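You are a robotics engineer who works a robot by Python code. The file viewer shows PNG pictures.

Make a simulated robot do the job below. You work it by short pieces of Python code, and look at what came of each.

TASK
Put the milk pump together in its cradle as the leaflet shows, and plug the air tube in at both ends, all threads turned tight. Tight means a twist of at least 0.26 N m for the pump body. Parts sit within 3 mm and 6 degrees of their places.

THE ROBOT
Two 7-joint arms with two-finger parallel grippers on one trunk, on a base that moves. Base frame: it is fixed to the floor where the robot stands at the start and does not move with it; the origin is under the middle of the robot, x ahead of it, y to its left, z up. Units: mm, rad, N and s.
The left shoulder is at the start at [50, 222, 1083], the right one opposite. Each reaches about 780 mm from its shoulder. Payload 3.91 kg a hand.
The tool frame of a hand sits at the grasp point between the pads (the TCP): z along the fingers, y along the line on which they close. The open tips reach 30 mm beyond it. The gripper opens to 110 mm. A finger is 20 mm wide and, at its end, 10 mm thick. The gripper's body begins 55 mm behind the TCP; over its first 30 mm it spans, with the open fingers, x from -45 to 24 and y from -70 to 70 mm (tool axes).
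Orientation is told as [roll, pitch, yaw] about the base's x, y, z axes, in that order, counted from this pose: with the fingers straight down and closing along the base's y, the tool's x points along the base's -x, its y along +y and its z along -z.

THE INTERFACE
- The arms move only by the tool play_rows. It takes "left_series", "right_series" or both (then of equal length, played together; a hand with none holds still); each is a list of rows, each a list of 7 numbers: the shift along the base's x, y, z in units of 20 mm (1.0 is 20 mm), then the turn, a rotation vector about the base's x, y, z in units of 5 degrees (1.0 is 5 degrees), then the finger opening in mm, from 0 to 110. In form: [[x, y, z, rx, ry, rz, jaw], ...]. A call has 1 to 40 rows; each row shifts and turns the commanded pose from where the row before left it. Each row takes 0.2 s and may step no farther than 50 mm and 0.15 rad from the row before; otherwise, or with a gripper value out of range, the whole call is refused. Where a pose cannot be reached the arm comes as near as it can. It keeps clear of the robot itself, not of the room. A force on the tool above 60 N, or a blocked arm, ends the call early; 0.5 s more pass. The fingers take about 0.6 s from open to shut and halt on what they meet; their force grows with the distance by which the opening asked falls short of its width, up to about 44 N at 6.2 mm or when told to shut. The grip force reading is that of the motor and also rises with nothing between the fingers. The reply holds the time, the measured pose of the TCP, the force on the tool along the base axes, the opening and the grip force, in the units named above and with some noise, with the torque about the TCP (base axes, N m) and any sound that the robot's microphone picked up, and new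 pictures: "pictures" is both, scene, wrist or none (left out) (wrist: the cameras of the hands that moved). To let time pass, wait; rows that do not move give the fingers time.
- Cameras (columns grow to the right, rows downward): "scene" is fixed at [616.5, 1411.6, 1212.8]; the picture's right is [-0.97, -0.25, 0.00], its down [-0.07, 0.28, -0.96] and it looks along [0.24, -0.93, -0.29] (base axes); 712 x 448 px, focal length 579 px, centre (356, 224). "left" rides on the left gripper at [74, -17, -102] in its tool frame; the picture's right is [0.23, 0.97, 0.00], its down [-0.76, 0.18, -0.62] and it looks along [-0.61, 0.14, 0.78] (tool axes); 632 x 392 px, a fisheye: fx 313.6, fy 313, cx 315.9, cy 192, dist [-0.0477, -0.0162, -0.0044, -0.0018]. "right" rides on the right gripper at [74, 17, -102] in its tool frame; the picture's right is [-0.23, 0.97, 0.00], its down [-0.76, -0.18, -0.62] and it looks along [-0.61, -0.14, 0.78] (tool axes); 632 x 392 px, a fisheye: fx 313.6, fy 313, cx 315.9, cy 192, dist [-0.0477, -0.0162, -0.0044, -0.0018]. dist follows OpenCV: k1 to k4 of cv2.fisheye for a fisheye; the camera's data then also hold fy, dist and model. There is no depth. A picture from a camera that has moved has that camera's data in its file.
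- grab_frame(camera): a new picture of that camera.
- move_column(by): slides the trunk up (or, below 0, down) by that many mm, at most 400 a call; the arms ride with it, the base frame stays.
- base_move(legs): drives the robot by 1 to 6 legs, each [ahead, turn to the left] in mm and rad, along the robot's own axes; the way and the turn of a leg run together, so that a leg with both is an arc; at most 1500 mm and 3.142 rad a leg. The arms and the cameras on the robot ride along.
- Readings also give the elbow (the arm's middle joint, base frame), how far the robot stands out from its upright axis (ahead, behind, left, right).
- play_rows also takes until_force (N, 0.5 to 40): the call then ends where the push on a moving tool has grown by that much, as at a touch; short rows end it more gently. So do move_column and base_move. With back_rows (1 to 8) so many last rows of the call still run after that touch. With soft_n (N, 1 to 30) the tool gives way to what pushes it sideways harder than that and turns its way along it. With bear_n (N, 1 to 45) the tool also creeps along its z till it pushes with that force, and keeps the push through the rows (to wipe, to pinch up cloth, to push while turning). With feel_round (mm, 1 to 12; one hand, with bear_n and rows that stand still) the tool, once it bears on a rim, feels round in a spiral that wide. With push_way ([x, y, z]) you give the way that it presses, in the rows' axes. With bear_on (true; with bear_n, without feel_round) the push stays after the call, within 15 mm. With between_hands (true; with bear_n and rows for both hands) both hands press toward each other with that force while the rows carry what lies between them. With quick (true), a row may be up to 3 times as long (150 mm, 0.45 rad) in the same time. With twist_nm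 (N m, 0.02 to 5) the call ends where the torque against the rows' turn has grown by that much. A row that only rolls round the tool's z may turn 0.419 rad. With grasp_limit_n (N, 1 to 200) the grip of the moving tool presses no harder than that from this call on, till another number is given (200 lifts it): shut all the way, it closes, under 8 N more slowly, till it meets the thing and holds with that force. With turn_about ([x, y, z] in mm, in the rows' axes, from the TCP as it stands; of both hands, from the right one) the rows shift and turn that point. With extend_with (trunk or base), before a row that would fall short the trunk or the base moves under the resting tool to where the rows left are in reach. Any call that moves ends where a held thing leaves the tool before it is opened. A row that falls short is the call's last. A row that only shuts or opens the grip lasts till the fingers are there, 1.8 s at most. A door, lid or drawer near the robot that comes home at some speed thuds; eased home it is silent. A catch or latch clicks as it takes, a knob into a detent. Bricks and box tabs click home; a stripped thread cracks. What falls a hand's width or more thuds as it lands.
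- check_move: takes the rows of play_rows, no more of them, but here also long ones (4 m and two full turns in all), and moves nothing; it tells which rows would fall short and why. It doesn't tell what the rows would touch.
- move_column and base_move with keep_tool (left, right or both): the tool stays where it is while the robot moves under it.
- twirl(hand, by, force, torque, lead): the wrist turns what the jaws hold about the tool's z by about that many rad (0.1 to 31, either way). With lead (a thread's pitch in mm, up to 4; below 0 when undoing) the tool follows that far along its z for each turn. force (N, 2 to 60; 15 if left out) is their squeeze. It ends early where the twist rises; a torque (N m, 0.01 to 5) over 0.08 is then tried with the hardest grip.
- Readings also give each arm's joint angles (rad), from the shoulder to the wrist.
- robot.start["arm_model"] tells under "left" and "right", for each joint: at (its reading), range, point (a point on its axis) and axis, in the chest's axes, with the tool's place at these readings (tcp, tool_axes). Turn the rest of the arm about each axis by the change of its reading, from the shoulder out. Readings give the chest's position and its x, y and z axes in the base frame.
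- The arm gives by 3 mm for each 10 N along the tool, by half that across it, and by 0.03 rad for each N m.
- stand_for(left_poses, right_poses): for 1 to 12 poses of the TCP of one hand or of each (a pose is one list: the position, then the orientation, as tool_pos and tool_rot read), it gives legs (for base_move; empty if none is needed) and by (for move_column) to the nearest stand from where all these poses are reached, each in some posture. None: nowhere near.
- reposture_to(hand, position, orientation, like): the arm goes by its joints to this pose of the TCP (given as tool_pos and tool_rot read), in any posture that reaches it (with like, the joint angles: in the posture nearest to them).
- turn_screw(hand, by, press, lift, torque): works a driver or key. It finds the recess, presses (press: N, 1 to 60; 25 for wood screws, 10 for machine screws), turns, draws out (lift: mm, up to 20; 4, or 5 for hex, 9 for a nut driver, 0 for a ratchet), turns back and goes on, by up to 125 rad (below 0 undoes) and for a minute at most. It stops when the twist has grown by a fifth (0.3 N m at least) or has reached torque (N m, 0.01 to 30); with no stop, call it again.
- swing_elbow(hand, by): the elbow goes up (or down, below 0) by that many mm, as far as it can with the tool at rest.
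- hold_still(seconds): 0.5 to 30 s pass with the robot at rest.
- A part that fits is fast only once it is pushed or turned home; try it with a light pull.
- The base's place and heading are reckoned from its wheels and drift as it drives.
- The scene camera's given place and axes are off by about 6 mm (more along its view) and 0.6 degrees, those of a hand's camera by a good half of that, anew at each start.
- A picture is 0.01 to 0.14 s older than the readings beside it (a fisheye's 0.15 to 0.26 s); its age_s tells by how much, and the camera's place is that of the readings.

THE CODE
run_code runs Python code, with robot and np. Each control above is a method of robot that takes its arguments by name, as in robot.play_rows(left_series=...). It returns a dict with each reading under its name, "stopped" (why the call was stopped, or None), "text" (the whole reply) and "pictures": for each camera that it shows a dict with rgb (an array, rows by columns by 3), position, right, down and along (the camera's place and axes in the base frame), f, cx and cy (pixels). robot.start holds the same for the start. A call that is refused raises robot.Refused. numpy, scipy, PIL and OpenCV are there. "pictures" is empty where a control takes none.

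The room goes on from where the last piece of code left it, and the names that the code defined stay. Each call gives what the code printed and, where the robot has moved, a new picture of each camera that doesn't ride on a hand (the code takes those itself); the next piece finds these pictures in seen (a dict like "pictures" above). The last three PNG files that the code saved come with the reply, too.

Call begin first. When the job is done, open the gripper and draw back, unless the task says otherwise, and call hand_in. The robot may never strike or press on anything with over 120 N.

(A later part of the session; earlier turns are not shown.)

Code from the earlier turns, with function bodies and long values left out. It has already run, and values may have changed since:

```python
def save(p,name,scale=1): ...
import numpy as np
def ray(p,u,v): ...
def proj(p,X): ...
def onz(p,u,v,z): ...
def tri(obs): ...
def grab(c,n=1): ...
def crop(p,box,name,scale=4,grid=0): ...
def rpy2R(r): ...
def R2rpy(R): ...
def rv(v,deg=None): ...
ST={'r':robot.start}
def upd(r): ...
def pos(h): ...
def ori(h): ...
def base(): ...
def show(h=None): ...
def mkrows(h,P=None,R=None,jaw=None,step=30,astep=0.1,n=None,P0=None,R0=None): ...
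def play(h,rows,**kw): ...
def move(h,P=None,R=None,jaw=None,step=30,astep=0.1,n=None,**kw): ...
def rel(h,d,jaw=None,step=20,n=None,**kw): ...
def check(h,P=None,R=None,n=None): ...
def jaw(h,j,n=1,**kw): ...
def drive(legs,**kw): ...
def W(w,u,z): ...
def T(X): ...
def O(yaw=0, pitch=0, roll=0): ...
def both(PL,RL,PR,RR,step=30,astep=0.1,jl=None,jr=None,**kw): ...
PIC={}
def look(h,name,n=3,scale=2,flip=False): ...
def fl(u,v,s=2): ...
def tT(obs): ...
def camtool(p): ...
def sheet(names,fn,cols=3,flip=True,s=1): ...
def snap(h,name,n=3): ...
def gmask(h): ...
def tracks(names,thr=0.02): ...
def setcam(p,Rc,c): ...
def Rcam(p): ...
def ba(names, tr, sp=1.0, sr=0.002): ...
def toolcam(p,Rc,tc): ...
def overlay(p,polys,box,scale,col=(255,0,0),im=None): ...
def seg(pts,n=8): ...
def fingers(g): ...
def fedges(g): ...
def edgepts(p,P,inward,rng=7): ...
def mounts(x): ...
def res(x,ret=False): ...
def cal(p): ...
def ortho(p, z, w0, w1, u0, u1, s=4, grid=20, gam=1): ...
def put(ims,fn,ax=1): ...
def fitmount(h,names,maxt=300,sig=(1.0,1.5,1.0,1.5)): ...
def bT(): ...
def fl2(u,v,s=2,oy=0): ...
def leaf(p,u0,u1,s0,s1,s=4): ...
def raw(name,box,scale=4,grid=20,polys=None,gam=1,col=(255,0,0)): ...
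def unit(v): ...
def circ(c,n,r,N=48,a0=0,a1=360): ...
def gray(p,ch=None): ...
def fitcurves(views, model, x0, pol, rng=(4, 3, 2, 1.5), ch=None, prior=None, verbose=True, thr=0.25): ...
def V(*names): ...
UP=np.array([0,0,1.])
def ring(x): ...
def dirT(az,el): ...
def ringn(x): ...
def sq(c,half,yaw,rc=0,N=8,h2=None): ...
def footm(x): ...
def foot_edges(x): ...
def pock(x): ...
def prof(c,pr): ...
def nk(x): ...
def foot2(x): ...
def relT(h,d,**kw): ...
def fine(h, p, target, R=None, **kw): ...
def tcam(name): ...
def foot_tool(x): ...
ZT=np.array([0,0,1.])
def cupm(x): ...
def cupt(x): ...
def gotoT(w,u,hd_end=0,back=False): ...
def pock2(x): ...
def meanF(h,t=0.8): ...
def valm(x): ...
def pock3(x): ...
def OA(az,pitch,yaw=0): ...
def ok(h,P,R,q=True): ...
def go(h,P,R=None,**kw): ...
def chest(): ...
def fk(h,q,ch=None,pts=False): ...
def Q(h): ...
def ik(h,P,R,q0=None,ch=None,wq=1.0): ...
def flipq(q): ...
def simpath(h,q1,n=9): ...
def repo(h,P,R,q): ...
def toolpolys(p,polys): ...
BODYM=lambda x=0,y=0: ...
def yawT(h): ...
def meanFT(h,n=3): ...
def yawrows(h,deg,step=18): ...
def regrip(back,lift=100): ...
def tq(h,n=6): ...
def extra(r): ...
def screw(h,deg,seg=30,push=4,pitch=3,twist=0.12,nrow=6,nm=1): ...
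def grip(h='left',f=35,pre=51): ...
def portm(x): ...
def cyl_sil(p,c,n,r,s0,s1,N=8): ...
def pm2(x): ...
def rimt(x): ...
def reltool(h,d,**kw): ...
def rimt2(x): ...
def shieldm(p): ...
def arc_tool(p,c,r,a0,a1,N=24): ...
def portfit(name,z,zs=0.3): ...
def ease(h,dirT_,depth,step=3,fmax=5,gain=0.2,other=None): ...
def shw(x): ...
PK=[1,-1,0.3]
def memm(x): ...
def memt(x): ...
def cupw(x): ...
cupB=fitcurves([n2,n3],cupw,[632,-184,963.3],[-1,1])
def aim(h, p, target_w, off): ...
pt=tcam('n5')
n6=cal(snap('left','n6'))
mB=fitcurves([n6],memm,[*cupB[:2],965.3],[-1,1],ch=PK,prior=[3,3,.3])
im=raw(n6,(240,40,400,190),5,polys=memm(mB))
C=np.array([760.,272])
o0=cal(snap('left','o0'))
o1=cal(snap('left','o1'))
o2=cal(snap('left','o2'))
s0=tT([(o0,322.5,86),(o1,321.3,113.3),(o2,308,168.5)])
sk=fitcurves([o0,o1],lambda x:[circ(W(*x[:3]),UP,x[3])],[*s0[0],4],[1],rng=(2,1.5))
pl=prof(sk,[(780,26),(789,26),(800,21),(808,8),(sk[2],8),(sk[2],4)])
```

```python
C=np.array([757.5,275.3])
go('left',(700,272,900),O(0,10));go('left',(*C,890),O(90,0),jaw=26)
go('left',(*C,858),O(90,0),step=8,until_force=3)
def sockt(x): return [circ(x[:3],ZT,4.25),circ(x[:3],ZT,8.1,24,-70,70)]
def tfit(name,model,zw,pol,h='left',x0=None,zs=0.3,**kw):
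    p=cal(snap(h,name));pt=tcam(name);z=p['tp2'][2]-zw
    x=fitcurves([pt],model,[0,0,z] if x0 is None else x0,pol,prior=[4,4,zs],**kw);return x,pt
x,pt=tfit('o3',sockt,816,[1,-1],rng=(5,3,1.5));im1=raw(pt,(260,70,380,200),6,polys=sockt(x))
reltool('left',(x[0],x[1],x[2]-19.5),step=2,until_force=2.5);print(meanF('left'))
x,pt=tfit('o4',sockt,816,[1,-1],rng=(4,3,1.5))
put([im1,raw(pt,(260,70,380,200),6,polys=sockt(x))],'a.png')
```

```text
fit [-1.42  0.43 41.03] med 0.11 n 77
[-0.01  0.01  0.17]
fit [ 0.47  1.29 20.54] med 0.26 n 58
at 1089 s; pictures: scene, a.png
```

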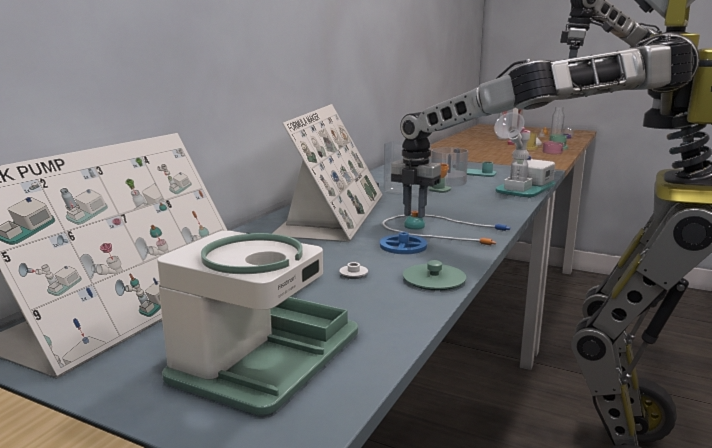

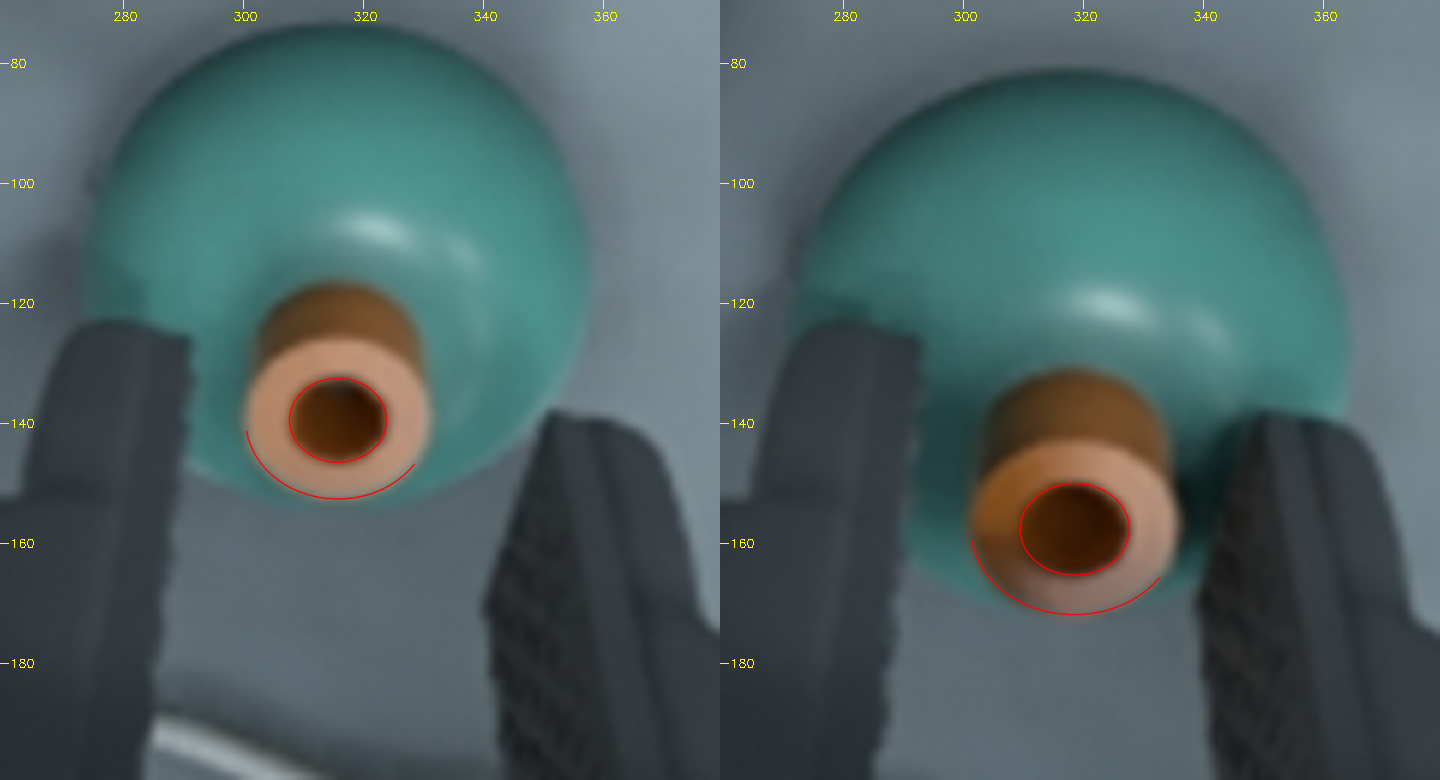

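```python
reltool('left',(0.2,0.7,0.5))
grip('left',30,21)
relT('left',(0,0,20),step=4);relT('left',(0,0,120),step=20)
def capt(x): return [circ(x[:3],ZT,4.25),circ([x[3],x[4],x[2]+36],ZT,25.5,24,120,240)]
snap('left','o5');pt=tcam('o5')
cp=fitcurves([pt],capt,[0,0.7,20,0,0.7],[1,0],prior=[3,3,.3,3,3],rng=(4,2,1.5))
im1=raw(pt,(250,60,390,200),5,polys=capt(cp))
go('left',(700,150,1110),O(90,0))
go('left',(cupB[0],cupB[1],1110),O(90,0))
go('left',(cupB[0],cupB[1],1075),O(90,0),step=10,until_force=3)
o6=cal(snap('left','o6'));print(T(o6['tp2']))
put([im1,raw(o6,(250,30,390,170),5,polys=memm([*cupB[:2],966])+prof(cupB,[(889,23.3),(902,23.3)]))],'a.png')
```

```text
grip (array([0.22, 0.28, 0.17]), array([ 0.02,  0.01, -0.02])) 15.3
fit [-0.09  0.86 19.96  0.68  0.71] med 0.2 n 69
[ 632.45 -182.79 1074.75]
at 1103 s; pictures: scene, a.png
```

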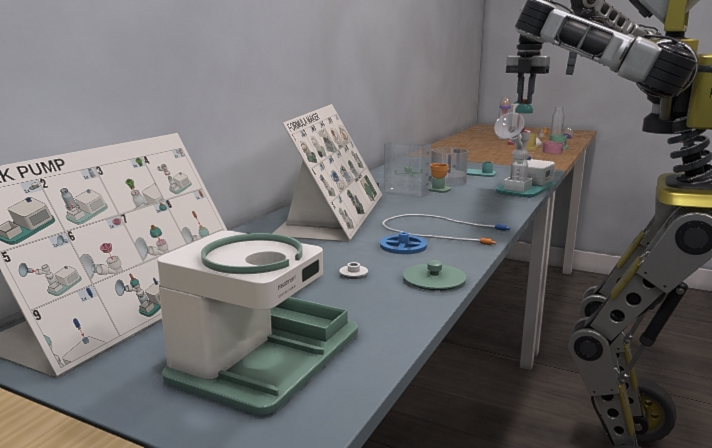

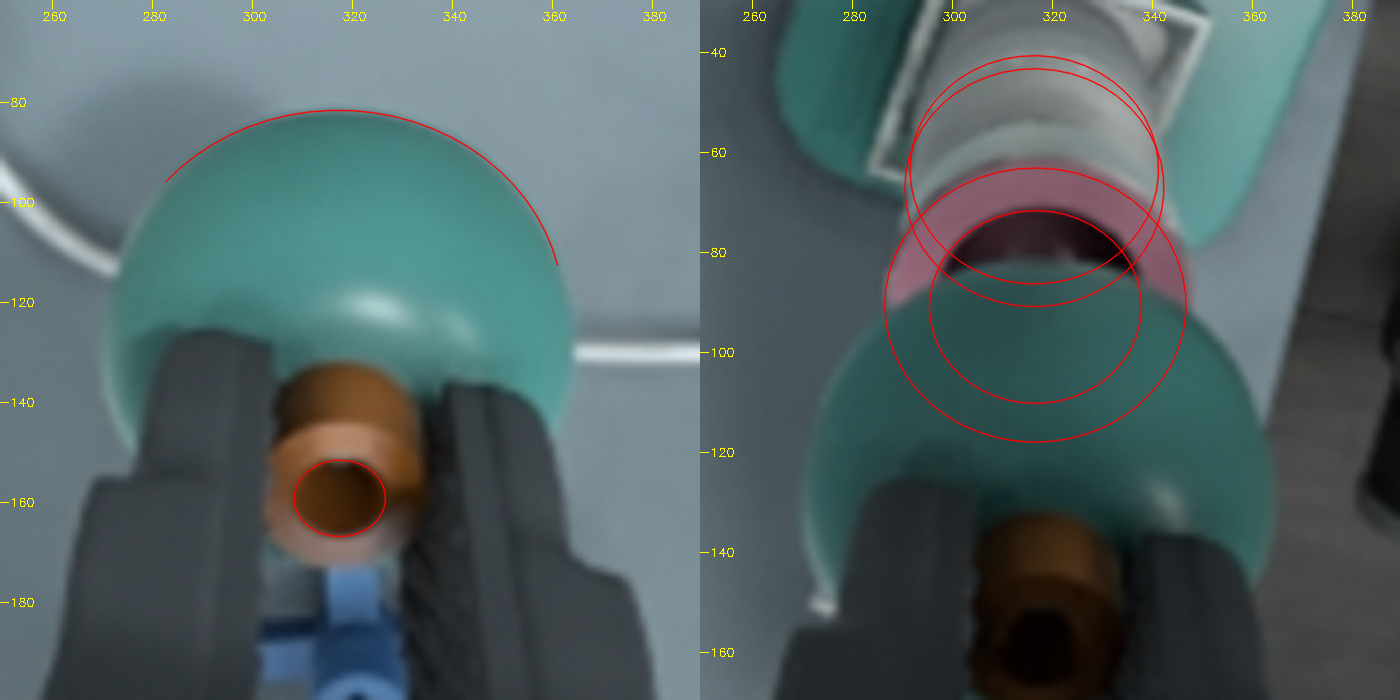

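```python
go('right',(590,-400,1060),OA(55,35))
go('right',(615,-335,990),OA(82,48),jaw=90,until_force=4)
relT('left',(-0.2,-1.0,-35),step=5,until_force=2.5)
o7=cal(snap('left','o7'));o8=cal(snap('right','o8',4));print(T(o7['tp2']))
CAPM=lambda p:toolpolys(p,[circ([0.2,0.75,z],ZT,r) for z,r in[(56,25.5),(20,8.1)]])
put(raw(o8,(250,100,400,260),6,polys=CAPM(o7)+prof([631.5,-184],[(966,21.5),(963.2,22.2),(975.5,5.6)])),'a.png')
```

```text
[ 632.43 -183.76 1040.21]
at 1114 s; pictures: scene, a.png
```

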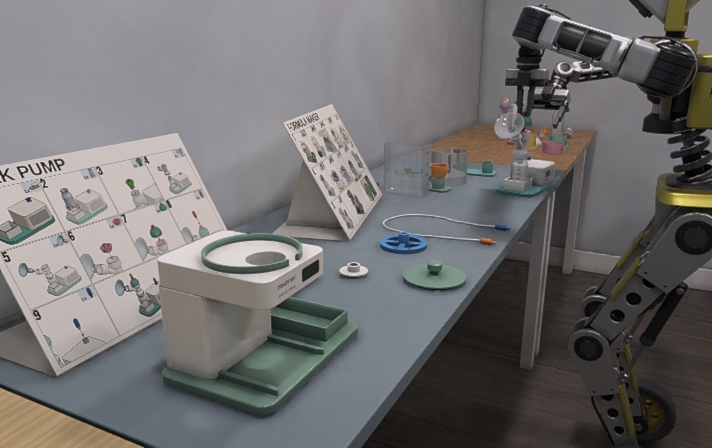

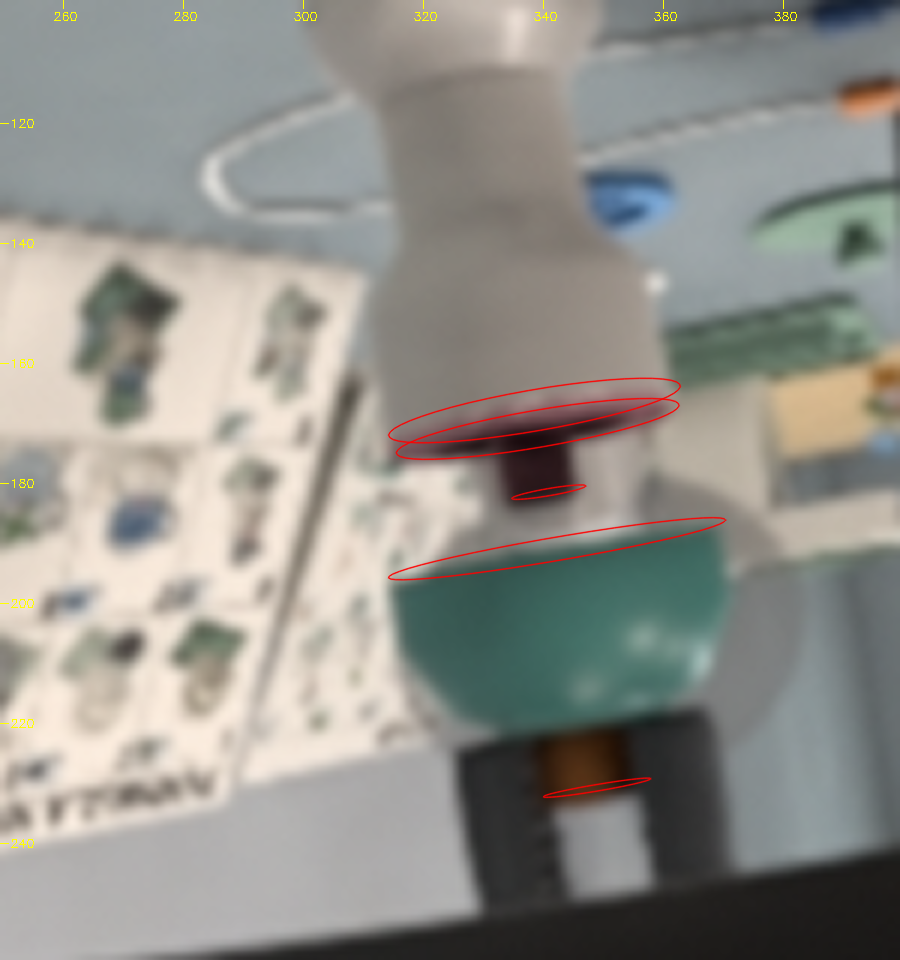

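```python
relT('left',(0.6,0,-13),step=2.5,until_force=2.5)
ease('left',(0,0,-1),24,1.2,8)
o7=cal(snap('left','o9'));o8=cal(snap('right','o10',4));print(T(o7['tp2']))
put(raw(o8,(270,120,400,240),7,polys=prof([632.5,-184],[(963.2,22.2)])),'a.png')
```

```text
cmd 1.2 meas 3.5 push 0.0 lat [ 0.11 -0.18  0.  ] Tq [-0.    0.02  0.03] 
cmd 2.4 meas 3.2 push -0.2 lat [-0.07 -0.05  0.  ] Tq [-0.01  0.02 -0.02] 
cmd 3.6 meas 4.3 push -0.5 lat [-0.06 -0.29  0.  ] Tq [-0.01  0.04  0.  ] 
cmd 4.8 meas 6.1 push -0.2 lat [0.16 0.   0.  ] Tq [-0.01  0.05  0.  ] 
cmd 6.0 meas 7.8 push -0.3 lat [-0.14 -0.18  0.  ] Tq [ 0.03 -0.    0.01] 
cmd 7.2 meas 7.5 push 0.1 lat [0.04 0.16 0.  ] Tq [ 0.04 -0.01  0.03] 
cmd 8.4 meas 10.4 push 0.1 lat [-0.33 -0.13  0.  ] Tq [0.02 0.02 0.01] 
cmd 9.6 meas 11.5 push -0.2 lat [-0.2  -0.05  0.  ] Tq [ 0.01  0.01 -0.02] 
cmd 10.8 meas 12.6 push 0.2 lat [-0.14  0.24  0.  ] Tq [0.   0.   0.03] 
cmd 12.0 meas 12.6 push 0.0 lat [-0.15 -0.07  0.  ] Tq [ 0.03 -0.03 -0.01] 
cmd 13.2 meas 14.8 push 0.0 lat [-0.08  0.03  0.  ] Tq [ 0.01  0.01 -0.04] 
cmd 14.4 meas 15.9 push -0.1 lat [-0.01 -0.15  0.  ] Tq [-0.03  0.03  0.  ] 
cmd 15.6 meas 17.7 push 0.8 lat [ 0.19 -0.07  0.  ] Tq [-0.02 -0.01  0.05] 
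cmd 16.8 meas 17.8 push 2.5 lat [ 0.19 -0.61  0.  ] Tq [-0.12  0.02  0.01] 
cmd 18.0 meas 17.9 push 7.1 lat [-0.33 -1.    0.  ] Tq [-0.03  0.08  0.03] 
cmd 19.2 meas 18.0 push 8.7 lat [ 0.26 -0.46  0.  ] Tq [-0.01 -0.   -0.03] 
[ 632.69 -183.6  1010.62]
at 1137 s; pictures: scene, a.png
```

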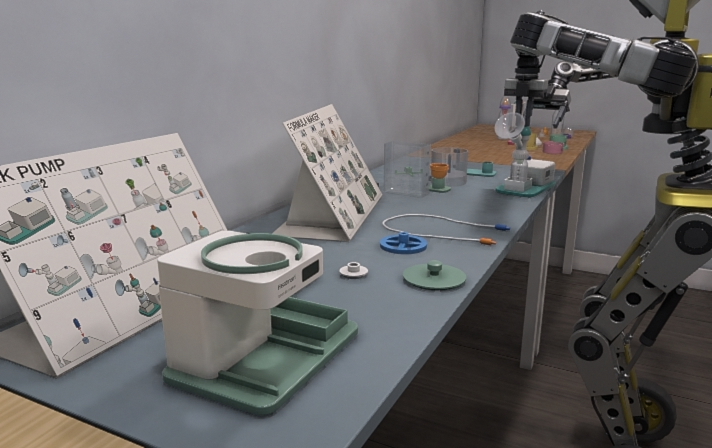

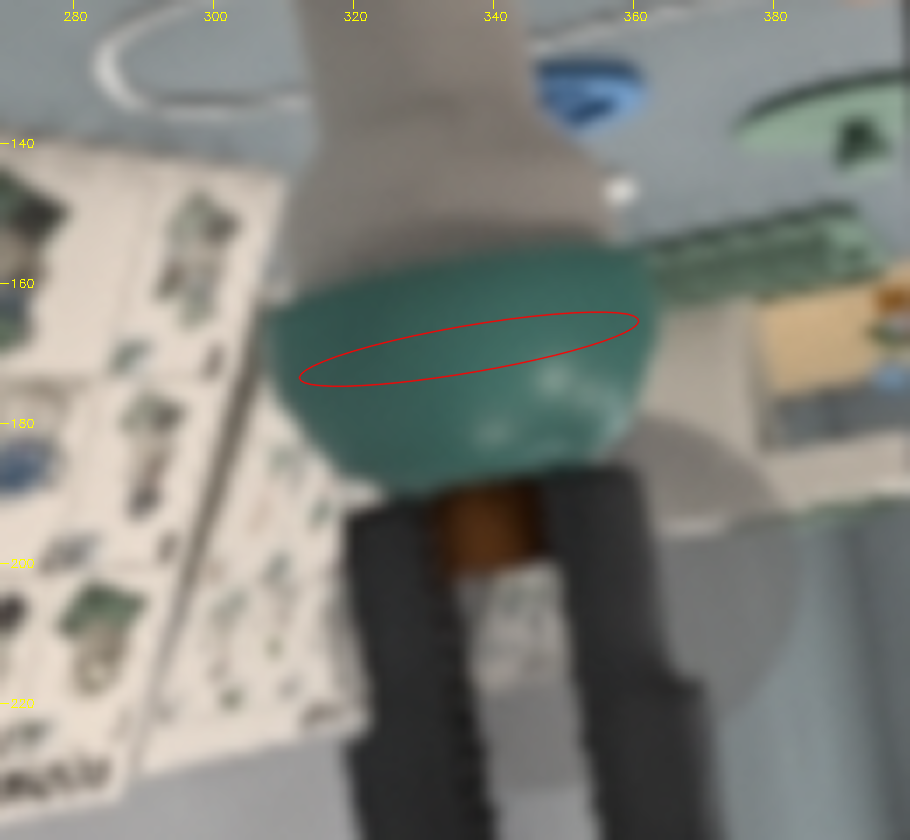

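```python
import inspect
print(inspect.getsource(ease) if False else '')
show('left'); show('right')
print(meanF('left'))
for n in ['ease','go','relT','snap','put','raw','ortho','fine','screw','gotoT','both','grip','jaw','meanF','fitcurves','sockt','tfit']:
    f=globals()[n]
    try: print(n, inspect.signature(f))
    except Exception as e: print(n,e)
p=snap('right','capchk'); q=snap('left','capchkL')
put([p['rgb'],q['rgb']],'a.png',1)
```

```text
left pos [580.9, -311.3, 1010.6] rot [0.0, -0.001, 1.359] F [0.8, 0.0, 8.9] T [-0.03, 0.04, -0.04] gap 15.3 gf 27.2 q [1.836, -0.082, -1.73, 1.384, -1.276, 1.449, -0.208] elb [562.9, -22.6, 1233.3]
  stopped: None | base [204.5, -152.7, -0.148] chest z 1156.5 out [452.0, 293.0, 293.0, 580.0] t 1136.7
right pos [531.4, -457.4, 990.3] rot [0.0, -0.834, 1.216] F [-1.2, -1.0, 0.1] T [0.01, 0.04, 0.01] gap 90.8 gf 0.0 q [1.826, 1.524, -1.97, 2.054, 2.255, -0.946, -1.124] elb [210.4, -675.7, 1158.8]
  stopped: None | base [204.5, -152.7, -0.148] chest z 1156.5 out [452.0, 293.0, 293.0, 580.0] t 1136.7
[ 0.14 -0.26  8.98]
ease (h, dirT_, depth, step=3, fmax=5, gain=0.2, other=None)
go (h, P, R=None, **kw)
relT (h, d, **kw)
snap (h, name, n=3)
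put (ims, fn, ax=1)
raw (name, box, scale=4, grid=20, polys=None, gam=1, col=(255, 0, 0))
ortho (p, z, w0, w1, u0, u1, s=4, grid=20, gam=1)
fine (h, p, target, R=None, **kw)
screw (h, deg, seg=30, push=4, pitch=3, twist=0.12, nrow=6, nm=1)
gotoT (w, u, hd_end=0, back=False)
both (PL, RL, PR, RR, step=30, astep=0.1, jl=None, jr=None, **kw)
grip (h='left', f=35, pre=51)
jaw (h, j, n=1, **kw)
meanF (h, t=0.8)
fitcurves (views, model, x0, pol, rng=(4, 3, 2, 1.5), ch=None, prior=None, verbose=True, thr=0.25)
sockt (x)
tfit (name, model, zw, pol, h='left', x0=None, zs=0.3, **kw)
at 1139 s; pictures: scene, a.png
```

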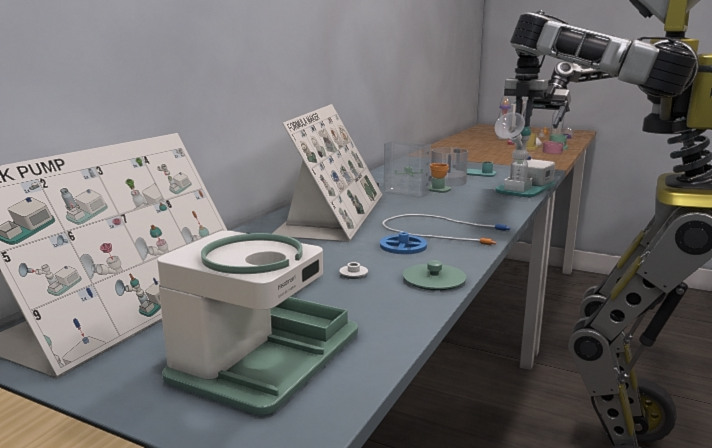

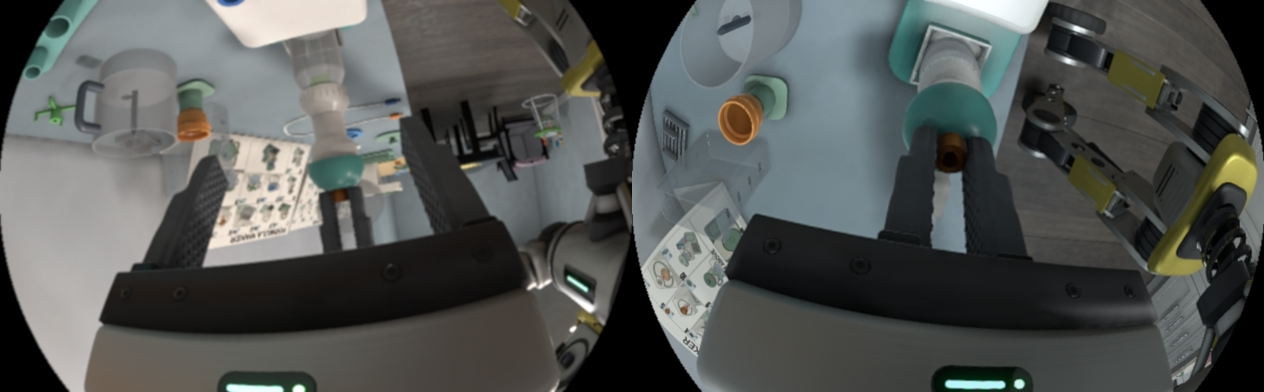

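```python
print(T(pos('left')))
r=ease('left',(0,0,-1),4,step=1,fmax=18)
print(T(pos('left')), meanF('left'))
p=snap('right','capchk2')
im=raw('capchk2',(270,60,410,220),scale=6)
put([im],'a.png',1)
```

```text
[ 633.03 -183.37 1010.6 ]
cmd 1.0 meas 0.0 push 8.6 lat [ 0.16 -0.38  0.  ] Tq [-0.    0.02  0.  ] 
  > heard: snap
cmd 2.0 meas 0.0 push 10.6 lat [-0.12  0.38  0.  ] Tq [ 0.05 -0.07  0.  ] 
cmd 3.0 meas 0.0 push 14.2 lat [-0.54  0.2   0.  ] Tq [0.03 0.02 0.02] 
cmd 4.0 meas 0.1 push 16.8 lat [-0.7   0.99  0.  ] Tq [0.01 0.   0.01] 
[ 633.02 -183.78 1010.5 ] [-0.63  0.83 16.42]
at 1146 s; pictures: scene, a.png
```

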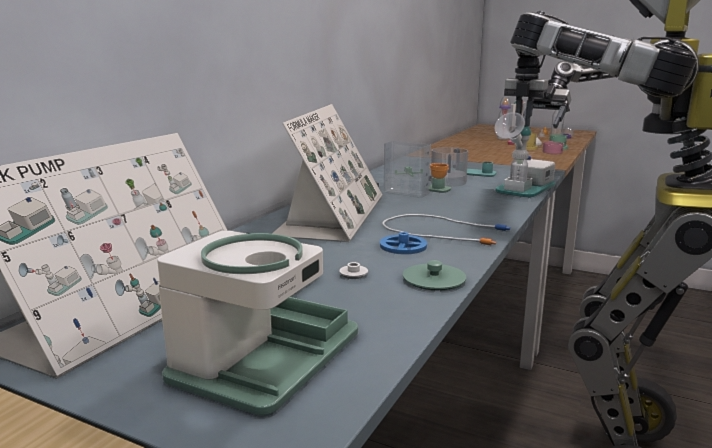

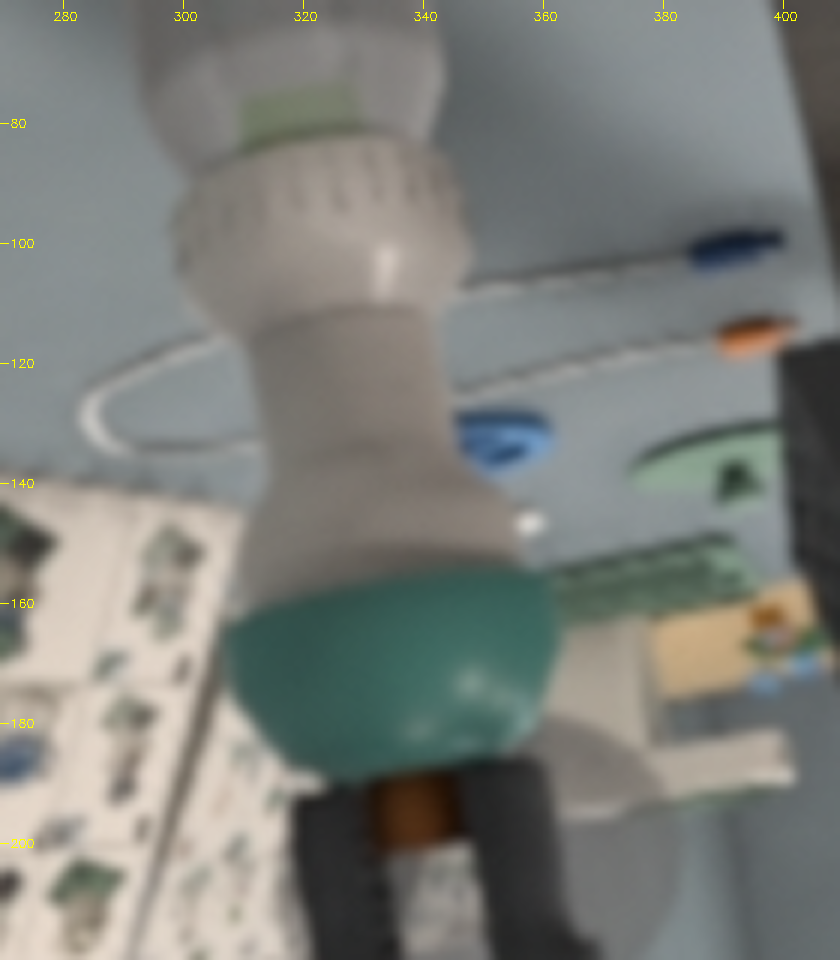

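```python
r=ease('left',(0,0,1),6,step=1.5,fmax=30)
print(T(pos('left')), meanF('left'))
p=snap('right','capchk3')
```

```text
cmd 1.5 meas 0.0 push -12.0 lat [-0.54  0.14  0.  ] Tq [-0.06  0.05  0.  ] 
cmd 3.0 meas 0.2 push -10.7 lat [ 0.14 -0.79  0.  ] Tq [-0.05 -0.05  0.02] 
cmd 4.5 meas 1.3 push -6.5 lat [-0.23 -0.82  0.  ] Tq [-0.06  0.02  0.  ] 
cmd 6.0 meas 1.3 push -4.5 lat [-0.28 -0.39  0.  ] Tq [-0.05 -0.   -0.01] 
[ 633.24 -181.48 1012.2 ] [-0.13 -0.06  4.16]
at 1152 s; pictures: scene
```

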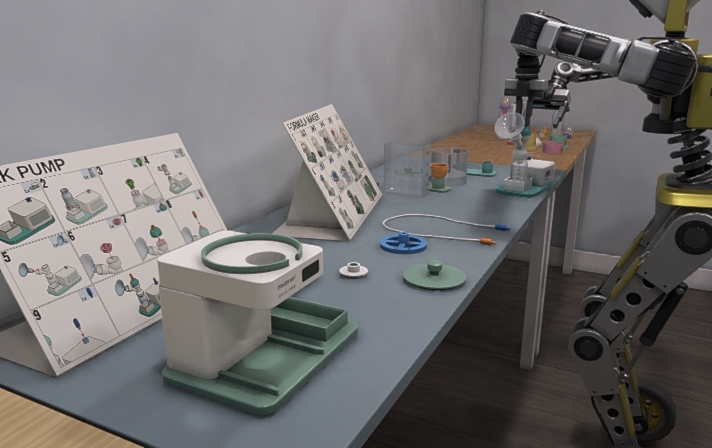

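```python
r=ease('left',(0,0,1),3,step=1,fmax=1.5)
print(T(pos('left')), meanF('left'))
p=snap('right','capchk4')
ims=[raw(n,(270,0,410,220),scale=4) for n in ['capchk2','capchk3','capchk4']]
put(ims,'a.png',1)
```

```text
cmd 1.0 meas 0.1 push -0.2 lat [ 0.06 -0.52  0.  ] Tq [-0.06 -0.01 -0.02] 
cmd 2.0 meas 0.1 push 0.1 lat [-0.07 -0.02  0.  ] Tq [-0.03 -0.01 -0.02] 
cmd 3.0 meas 1.8 push 1.0 lat [0.07 0.1  0.  ] Tq [-0.02  0.06 -0.01] 
[ 633.35 -185.34 1014.  ] [-0.19 -0.02 -1.22]
at 1158 s; pictures: scene, a.png
```

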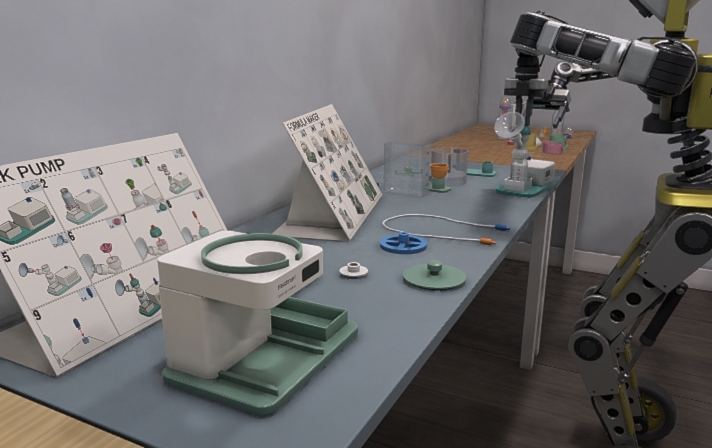

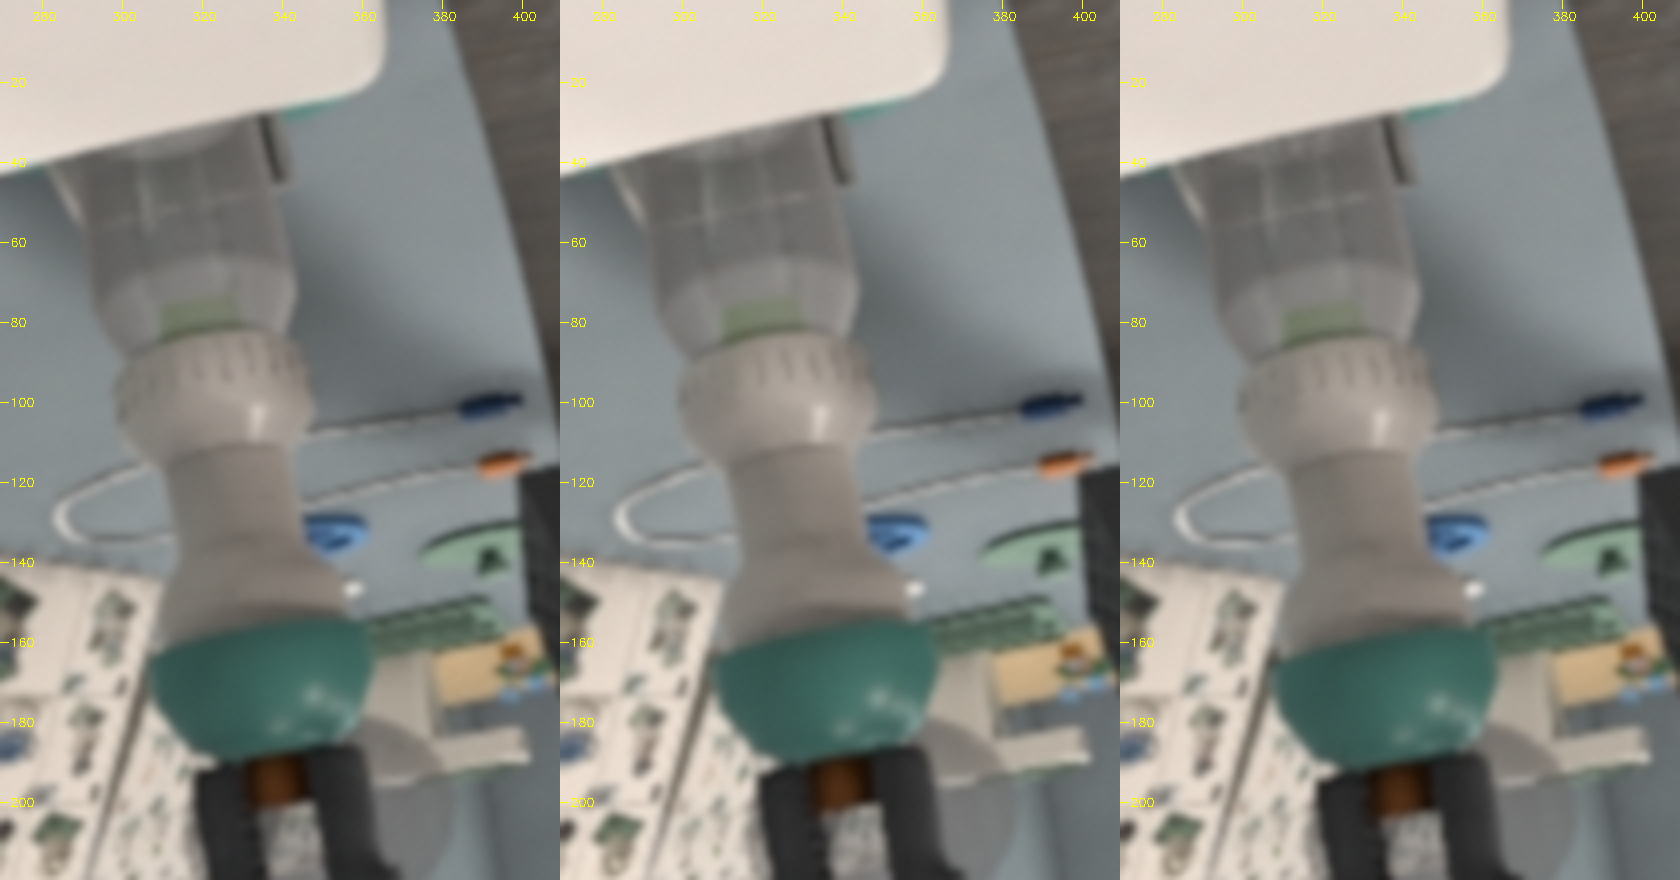

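```python
r=ease('left',(0,0,-1),7,step=1.5,fmax=5)
print(T(pos('left')), meanF('left'))
```

```text
cmd 1.5 meas 3.8 push -0.9 lat [-0.03  0.    0.  ] Tq [-0.02 -0.    0.05] 
cmd 3.0 meas 3.9 push 4.1 lat [-0.68  0.18  0.  ] Tq [-0.01  0.05  0.  ] 
cmd 4.5 meas 0.8 push 6.4 lat [0.05 0.8  0.  ] Tq [-0.05 -0.03  0.  ] 
[ 631.96 -184.11 1013.2 ] [0.43 0.72 5.97]
at 1163 s; pictures: scene
```

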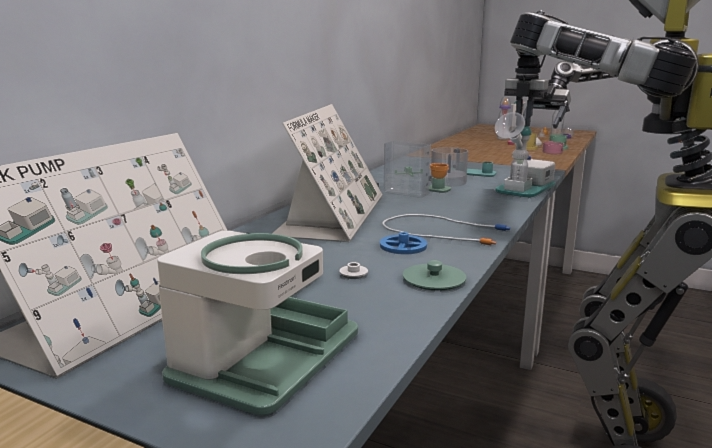

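```python
p=snap('right','capchk5')
r=ease('left',(0,0,1),1.2,step=1.2,fmax=30)
jaw('left',28,3)
print(meanF('left'))
relT('left',(0,0,45))
p=snap('right','capchk6'); q=snap('left','capL6')
ims=[raw(n,(270,0,410,220),scale=4) for n in ['capchk2','capchk5','capchk6']]
put(ims,'a.png',1)
put([q['rgb']],'b.png',1); show('left')
```

```text
cmd 1.2 meas 0.0 push -4.5 lat [0.35 0.4  0.  ] Tq [-0.02  0.02 -0.04] 
[-0.12  0.   -0.07]
left pos [579.8, -311.4, 1054.4] rot [-0.001, 0.0, 1.361] F [-0.6, -0.1, -0.2] T [-0.01, -0.01, -0.02] gap 28.1 gf 0.0 q [1.901, -0.084, -1.667, 1.353, -1.223, 1.529, -0.223] elb [555.6, -23.9, 1253.0]
  stopped: None | base [204.5, -152.7, -0.148] chest z 1156.9 out [451.0, 293.0, 293.0, 580.0] t 1170.0
at 1170 s; pictures: scene, a.png, b.png
```

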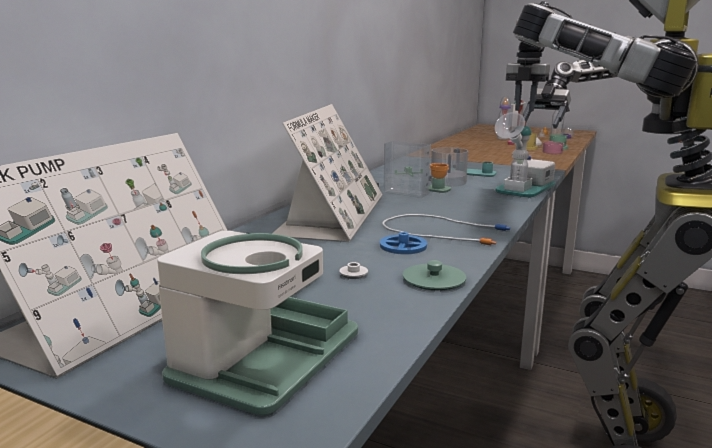

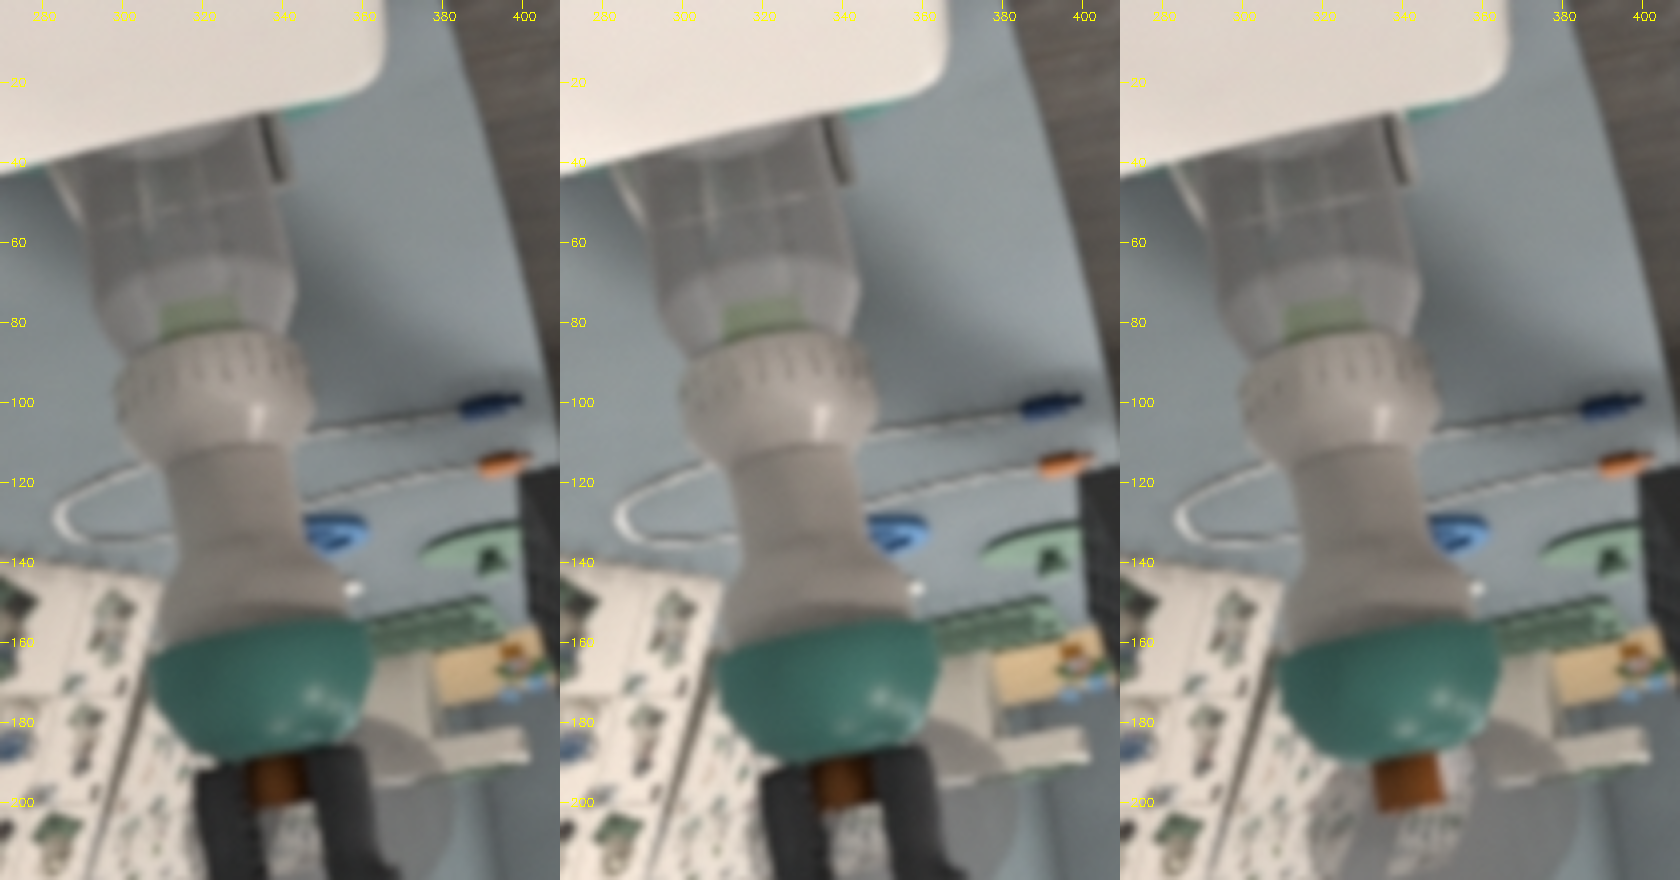

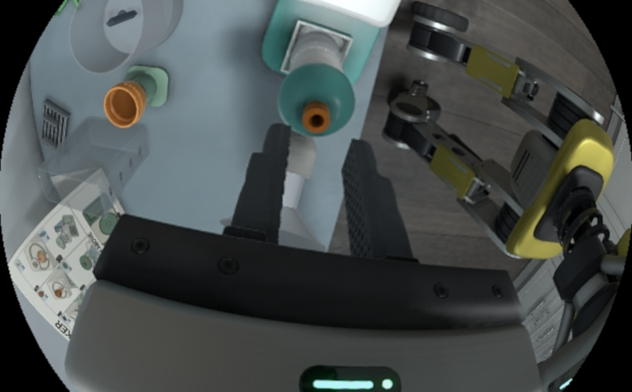

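```python
am=robot.start['arm_model']
for h in ['left','right']:
    print(h, {k:(v if k!='joints' else '') for k,v in am[h].items()} if isinstance(am[h],dict) else am[h])
    if isinstance(am[h],dict) and 'joints' in am[h]:
        for j in am[h]['joints']: print(j)
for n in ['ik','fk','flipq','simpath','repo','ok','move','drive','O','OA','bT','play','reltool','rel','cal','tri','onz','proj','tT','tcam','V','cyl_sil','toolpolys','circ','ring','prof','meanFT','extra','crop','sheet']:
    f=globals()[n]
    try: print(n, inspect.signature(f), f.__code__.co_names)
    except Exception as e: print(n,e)
print(ik('left',pos('left'),ori('left'),Q('left')))
print(bT())
print({k:v for k,v in ST['r'].items() if k not in('pictures','text')})
```

```text
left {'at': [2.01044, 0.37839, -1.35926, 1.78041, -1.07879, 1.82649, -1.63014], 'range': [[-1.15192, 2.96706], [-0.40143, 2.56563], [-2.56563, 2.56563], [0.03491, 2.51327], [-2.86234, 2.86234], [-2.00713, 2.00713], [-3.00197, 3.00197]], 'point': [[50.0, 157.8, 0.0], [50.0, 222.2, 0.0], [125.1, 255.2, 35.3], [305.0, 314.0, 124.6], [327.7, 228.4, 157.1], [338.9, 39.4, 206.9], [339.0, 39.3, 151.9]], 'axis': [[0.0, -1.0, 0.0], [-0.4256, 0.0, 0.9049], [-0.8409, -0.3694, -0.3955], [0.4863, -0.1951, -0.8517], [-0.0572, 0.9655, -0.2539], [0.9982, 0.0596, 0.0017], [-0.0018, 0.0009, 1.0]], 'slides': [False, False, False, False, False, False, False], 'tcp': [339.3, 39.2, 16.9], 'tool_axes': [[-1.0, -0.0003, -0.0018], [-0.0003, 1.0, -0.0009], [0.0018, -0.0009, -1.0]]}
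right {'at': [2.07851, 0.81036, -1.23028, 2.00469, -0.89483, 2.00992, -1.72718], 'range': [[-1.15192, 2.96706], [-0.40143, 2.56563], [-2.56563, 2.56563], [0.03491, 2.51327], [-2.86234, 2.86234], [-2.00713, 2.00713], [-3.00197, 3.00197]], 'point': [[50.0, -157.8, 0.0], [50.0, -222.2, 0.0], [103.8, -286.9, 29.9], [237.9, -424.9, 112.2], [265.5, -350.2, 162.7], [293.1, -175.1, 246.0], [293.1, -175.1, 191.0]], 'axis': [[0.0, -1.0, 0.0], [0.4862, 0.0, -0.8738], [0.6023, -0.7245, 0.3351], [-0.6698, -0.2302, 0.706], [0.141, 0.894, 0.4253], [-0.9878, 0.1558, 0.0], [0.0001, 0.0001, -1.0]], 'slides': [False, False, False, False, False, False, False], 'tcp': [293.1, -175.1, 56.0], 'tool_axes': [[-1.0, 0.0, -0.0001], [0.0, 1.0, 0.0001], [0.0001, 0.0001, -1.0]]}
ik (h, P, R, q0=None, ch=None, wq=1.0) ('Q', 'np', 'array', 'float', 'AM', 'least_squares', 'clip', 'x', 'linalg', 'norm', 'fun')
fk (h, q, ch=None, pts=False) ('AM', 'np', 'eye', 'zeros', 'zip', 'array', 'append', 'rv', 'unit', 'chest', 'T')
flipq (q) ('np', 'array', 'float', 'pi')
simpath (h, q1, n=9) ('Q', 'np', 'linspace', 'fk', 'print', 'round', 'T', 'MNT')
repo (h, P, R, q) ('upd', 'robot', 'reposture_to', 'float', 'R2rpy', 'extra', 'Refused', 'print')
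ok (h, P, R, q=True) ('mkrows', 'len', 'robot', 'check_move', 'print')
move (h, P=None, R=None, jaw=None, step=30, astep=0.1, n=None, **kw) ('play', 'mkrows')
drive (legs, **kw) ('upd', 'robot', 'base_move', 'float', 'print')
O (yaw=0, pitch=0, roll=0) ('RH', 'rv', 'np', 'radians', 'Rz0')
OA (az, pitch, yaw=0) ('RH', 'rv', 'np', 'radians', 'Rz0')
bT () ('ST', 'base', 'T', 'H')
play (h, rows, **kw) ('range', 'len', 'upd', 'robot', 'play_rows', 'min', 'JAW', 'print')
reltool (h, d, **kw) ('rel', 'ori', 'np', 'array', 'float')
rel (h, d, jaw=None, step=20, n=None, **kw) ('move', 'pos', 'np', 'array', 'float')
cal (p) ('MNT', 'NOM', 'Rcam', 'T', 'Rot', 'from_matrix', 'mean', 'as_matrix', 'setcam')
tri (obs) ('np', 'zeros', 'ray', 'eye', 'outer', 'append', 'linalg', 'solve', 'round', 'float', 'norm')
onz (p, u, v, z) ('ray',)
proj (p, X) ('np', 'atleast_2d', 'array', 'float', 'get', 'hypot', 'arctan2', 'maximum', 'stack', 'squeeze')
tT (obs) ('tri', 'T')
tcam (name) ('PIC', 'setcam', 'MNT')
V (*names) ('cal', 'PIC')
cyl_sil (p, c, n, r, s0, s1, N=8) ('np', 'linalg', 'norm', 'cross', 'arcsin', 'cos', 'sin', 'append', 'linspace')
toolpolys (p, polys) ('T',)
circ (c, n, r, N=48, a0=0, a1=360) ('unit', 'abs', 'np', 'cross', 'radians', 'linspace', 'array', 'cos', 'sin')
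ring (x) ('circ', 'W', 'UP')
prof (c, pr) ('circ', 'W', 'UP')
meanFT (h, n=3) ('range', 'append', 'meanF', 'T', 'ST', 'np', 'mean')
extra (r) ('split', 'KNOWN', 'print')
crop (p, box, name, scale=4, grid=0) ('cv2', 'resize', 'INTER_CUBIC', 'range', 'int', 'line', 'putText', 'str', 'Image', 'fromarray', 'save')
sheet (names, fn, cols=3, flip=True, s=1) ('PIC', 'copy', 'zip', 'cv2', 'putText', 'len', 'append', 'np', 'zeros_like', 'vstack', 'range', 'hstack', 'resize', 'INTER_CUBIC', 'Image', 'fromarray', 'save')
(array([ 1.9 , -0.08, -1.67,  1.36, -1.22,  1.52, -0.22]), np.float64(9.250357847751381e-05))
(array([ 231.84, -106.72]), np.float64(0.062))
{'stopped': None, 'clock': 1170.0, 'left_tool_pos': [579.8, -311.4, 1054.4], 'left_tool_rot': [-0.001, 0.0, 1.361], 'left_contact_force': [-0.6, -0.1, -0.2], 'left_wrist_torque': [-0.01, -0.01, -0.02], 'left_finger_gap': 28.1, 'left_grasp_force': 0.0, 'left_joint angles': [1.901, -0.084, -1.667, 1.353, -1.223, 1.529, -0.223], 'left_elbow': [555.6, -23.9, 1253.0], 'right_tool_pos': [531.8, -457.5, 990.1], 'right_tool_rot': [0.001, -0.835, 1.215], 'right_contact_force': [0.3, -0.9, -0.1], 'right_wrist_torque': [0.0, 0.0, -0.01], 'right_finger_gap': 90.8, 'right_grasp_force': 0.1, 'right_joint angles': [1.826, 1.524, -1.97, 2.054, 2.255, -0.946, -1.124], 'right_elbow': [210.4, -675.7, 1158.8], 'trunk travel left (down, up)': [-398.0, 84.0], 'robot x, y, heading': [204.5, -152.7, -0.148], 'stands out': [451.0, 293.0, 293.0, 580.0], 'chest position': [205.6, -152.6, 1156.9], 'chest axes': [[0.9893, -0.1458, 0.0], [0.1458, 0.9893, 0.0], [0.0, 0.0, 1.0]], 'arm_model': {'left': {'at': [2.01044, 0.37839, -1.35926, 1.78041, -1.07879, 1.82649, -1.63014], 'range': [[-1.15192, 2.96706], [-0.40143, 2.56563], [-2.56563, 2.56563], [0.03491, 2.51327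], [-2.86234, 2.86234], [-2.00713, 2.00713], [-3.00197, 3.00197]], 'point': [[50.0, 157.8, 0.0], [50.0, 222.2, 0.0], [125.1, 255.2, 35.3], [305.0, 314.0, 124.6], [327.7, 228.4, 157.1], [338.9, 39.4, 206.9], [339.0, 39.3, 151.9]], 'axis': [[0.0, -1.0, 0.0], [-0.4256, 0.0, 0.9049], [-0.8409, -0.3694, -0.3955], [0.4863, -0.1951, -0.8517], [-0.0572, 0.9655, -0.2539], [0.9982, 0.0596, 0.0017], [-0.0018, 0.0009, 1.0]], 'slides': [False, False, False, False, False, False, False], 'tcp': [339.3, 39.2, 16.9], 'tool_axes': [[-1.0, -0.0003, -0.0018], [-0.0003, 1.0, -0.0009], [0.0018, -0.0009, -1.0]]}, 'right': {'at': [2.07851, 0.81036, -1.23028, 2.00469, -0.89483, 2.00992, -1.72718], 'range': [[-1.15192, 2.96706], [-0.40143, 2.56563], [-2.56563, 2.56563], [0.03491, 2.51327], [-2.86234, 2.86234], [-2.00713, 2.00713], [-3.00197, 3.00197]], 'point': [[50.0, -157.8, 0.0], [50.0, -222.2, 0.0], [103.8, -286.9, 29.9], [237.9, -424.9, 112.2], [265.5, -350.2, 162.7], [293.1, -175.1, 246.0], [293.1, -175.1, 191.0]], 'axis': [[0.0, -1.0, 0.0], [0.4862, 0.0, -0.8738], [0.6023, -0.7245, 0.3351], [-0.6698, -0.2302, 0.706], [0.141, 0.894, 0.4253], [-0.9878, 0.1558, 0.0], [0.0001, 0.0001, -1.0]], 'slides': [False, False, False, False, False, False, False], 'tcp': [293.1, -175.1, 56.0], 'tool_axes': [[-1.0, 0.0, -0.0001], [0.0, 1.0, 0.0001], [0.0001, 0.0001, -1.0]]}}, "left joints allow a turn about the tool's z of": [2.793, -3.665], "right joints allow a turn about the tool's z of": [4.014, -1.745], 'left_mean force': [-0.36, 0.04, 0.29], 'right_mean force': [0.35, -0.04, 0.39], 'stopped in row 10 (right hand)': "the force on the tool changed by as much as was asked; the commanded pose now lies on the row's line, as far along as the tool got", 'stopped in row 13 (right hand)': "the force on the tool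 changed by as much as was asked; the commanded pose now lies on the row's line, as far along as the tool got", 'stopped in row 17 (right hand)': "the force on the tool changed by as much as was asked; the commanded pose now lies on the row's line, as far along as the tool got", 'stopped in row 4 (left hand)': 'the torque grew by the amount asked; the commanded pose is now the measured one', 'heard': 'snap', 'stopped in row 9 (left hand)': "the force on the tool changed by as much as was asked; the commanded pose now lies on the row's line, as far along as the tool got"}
at 1170 s; pictures: none, as the robot has not moved
```

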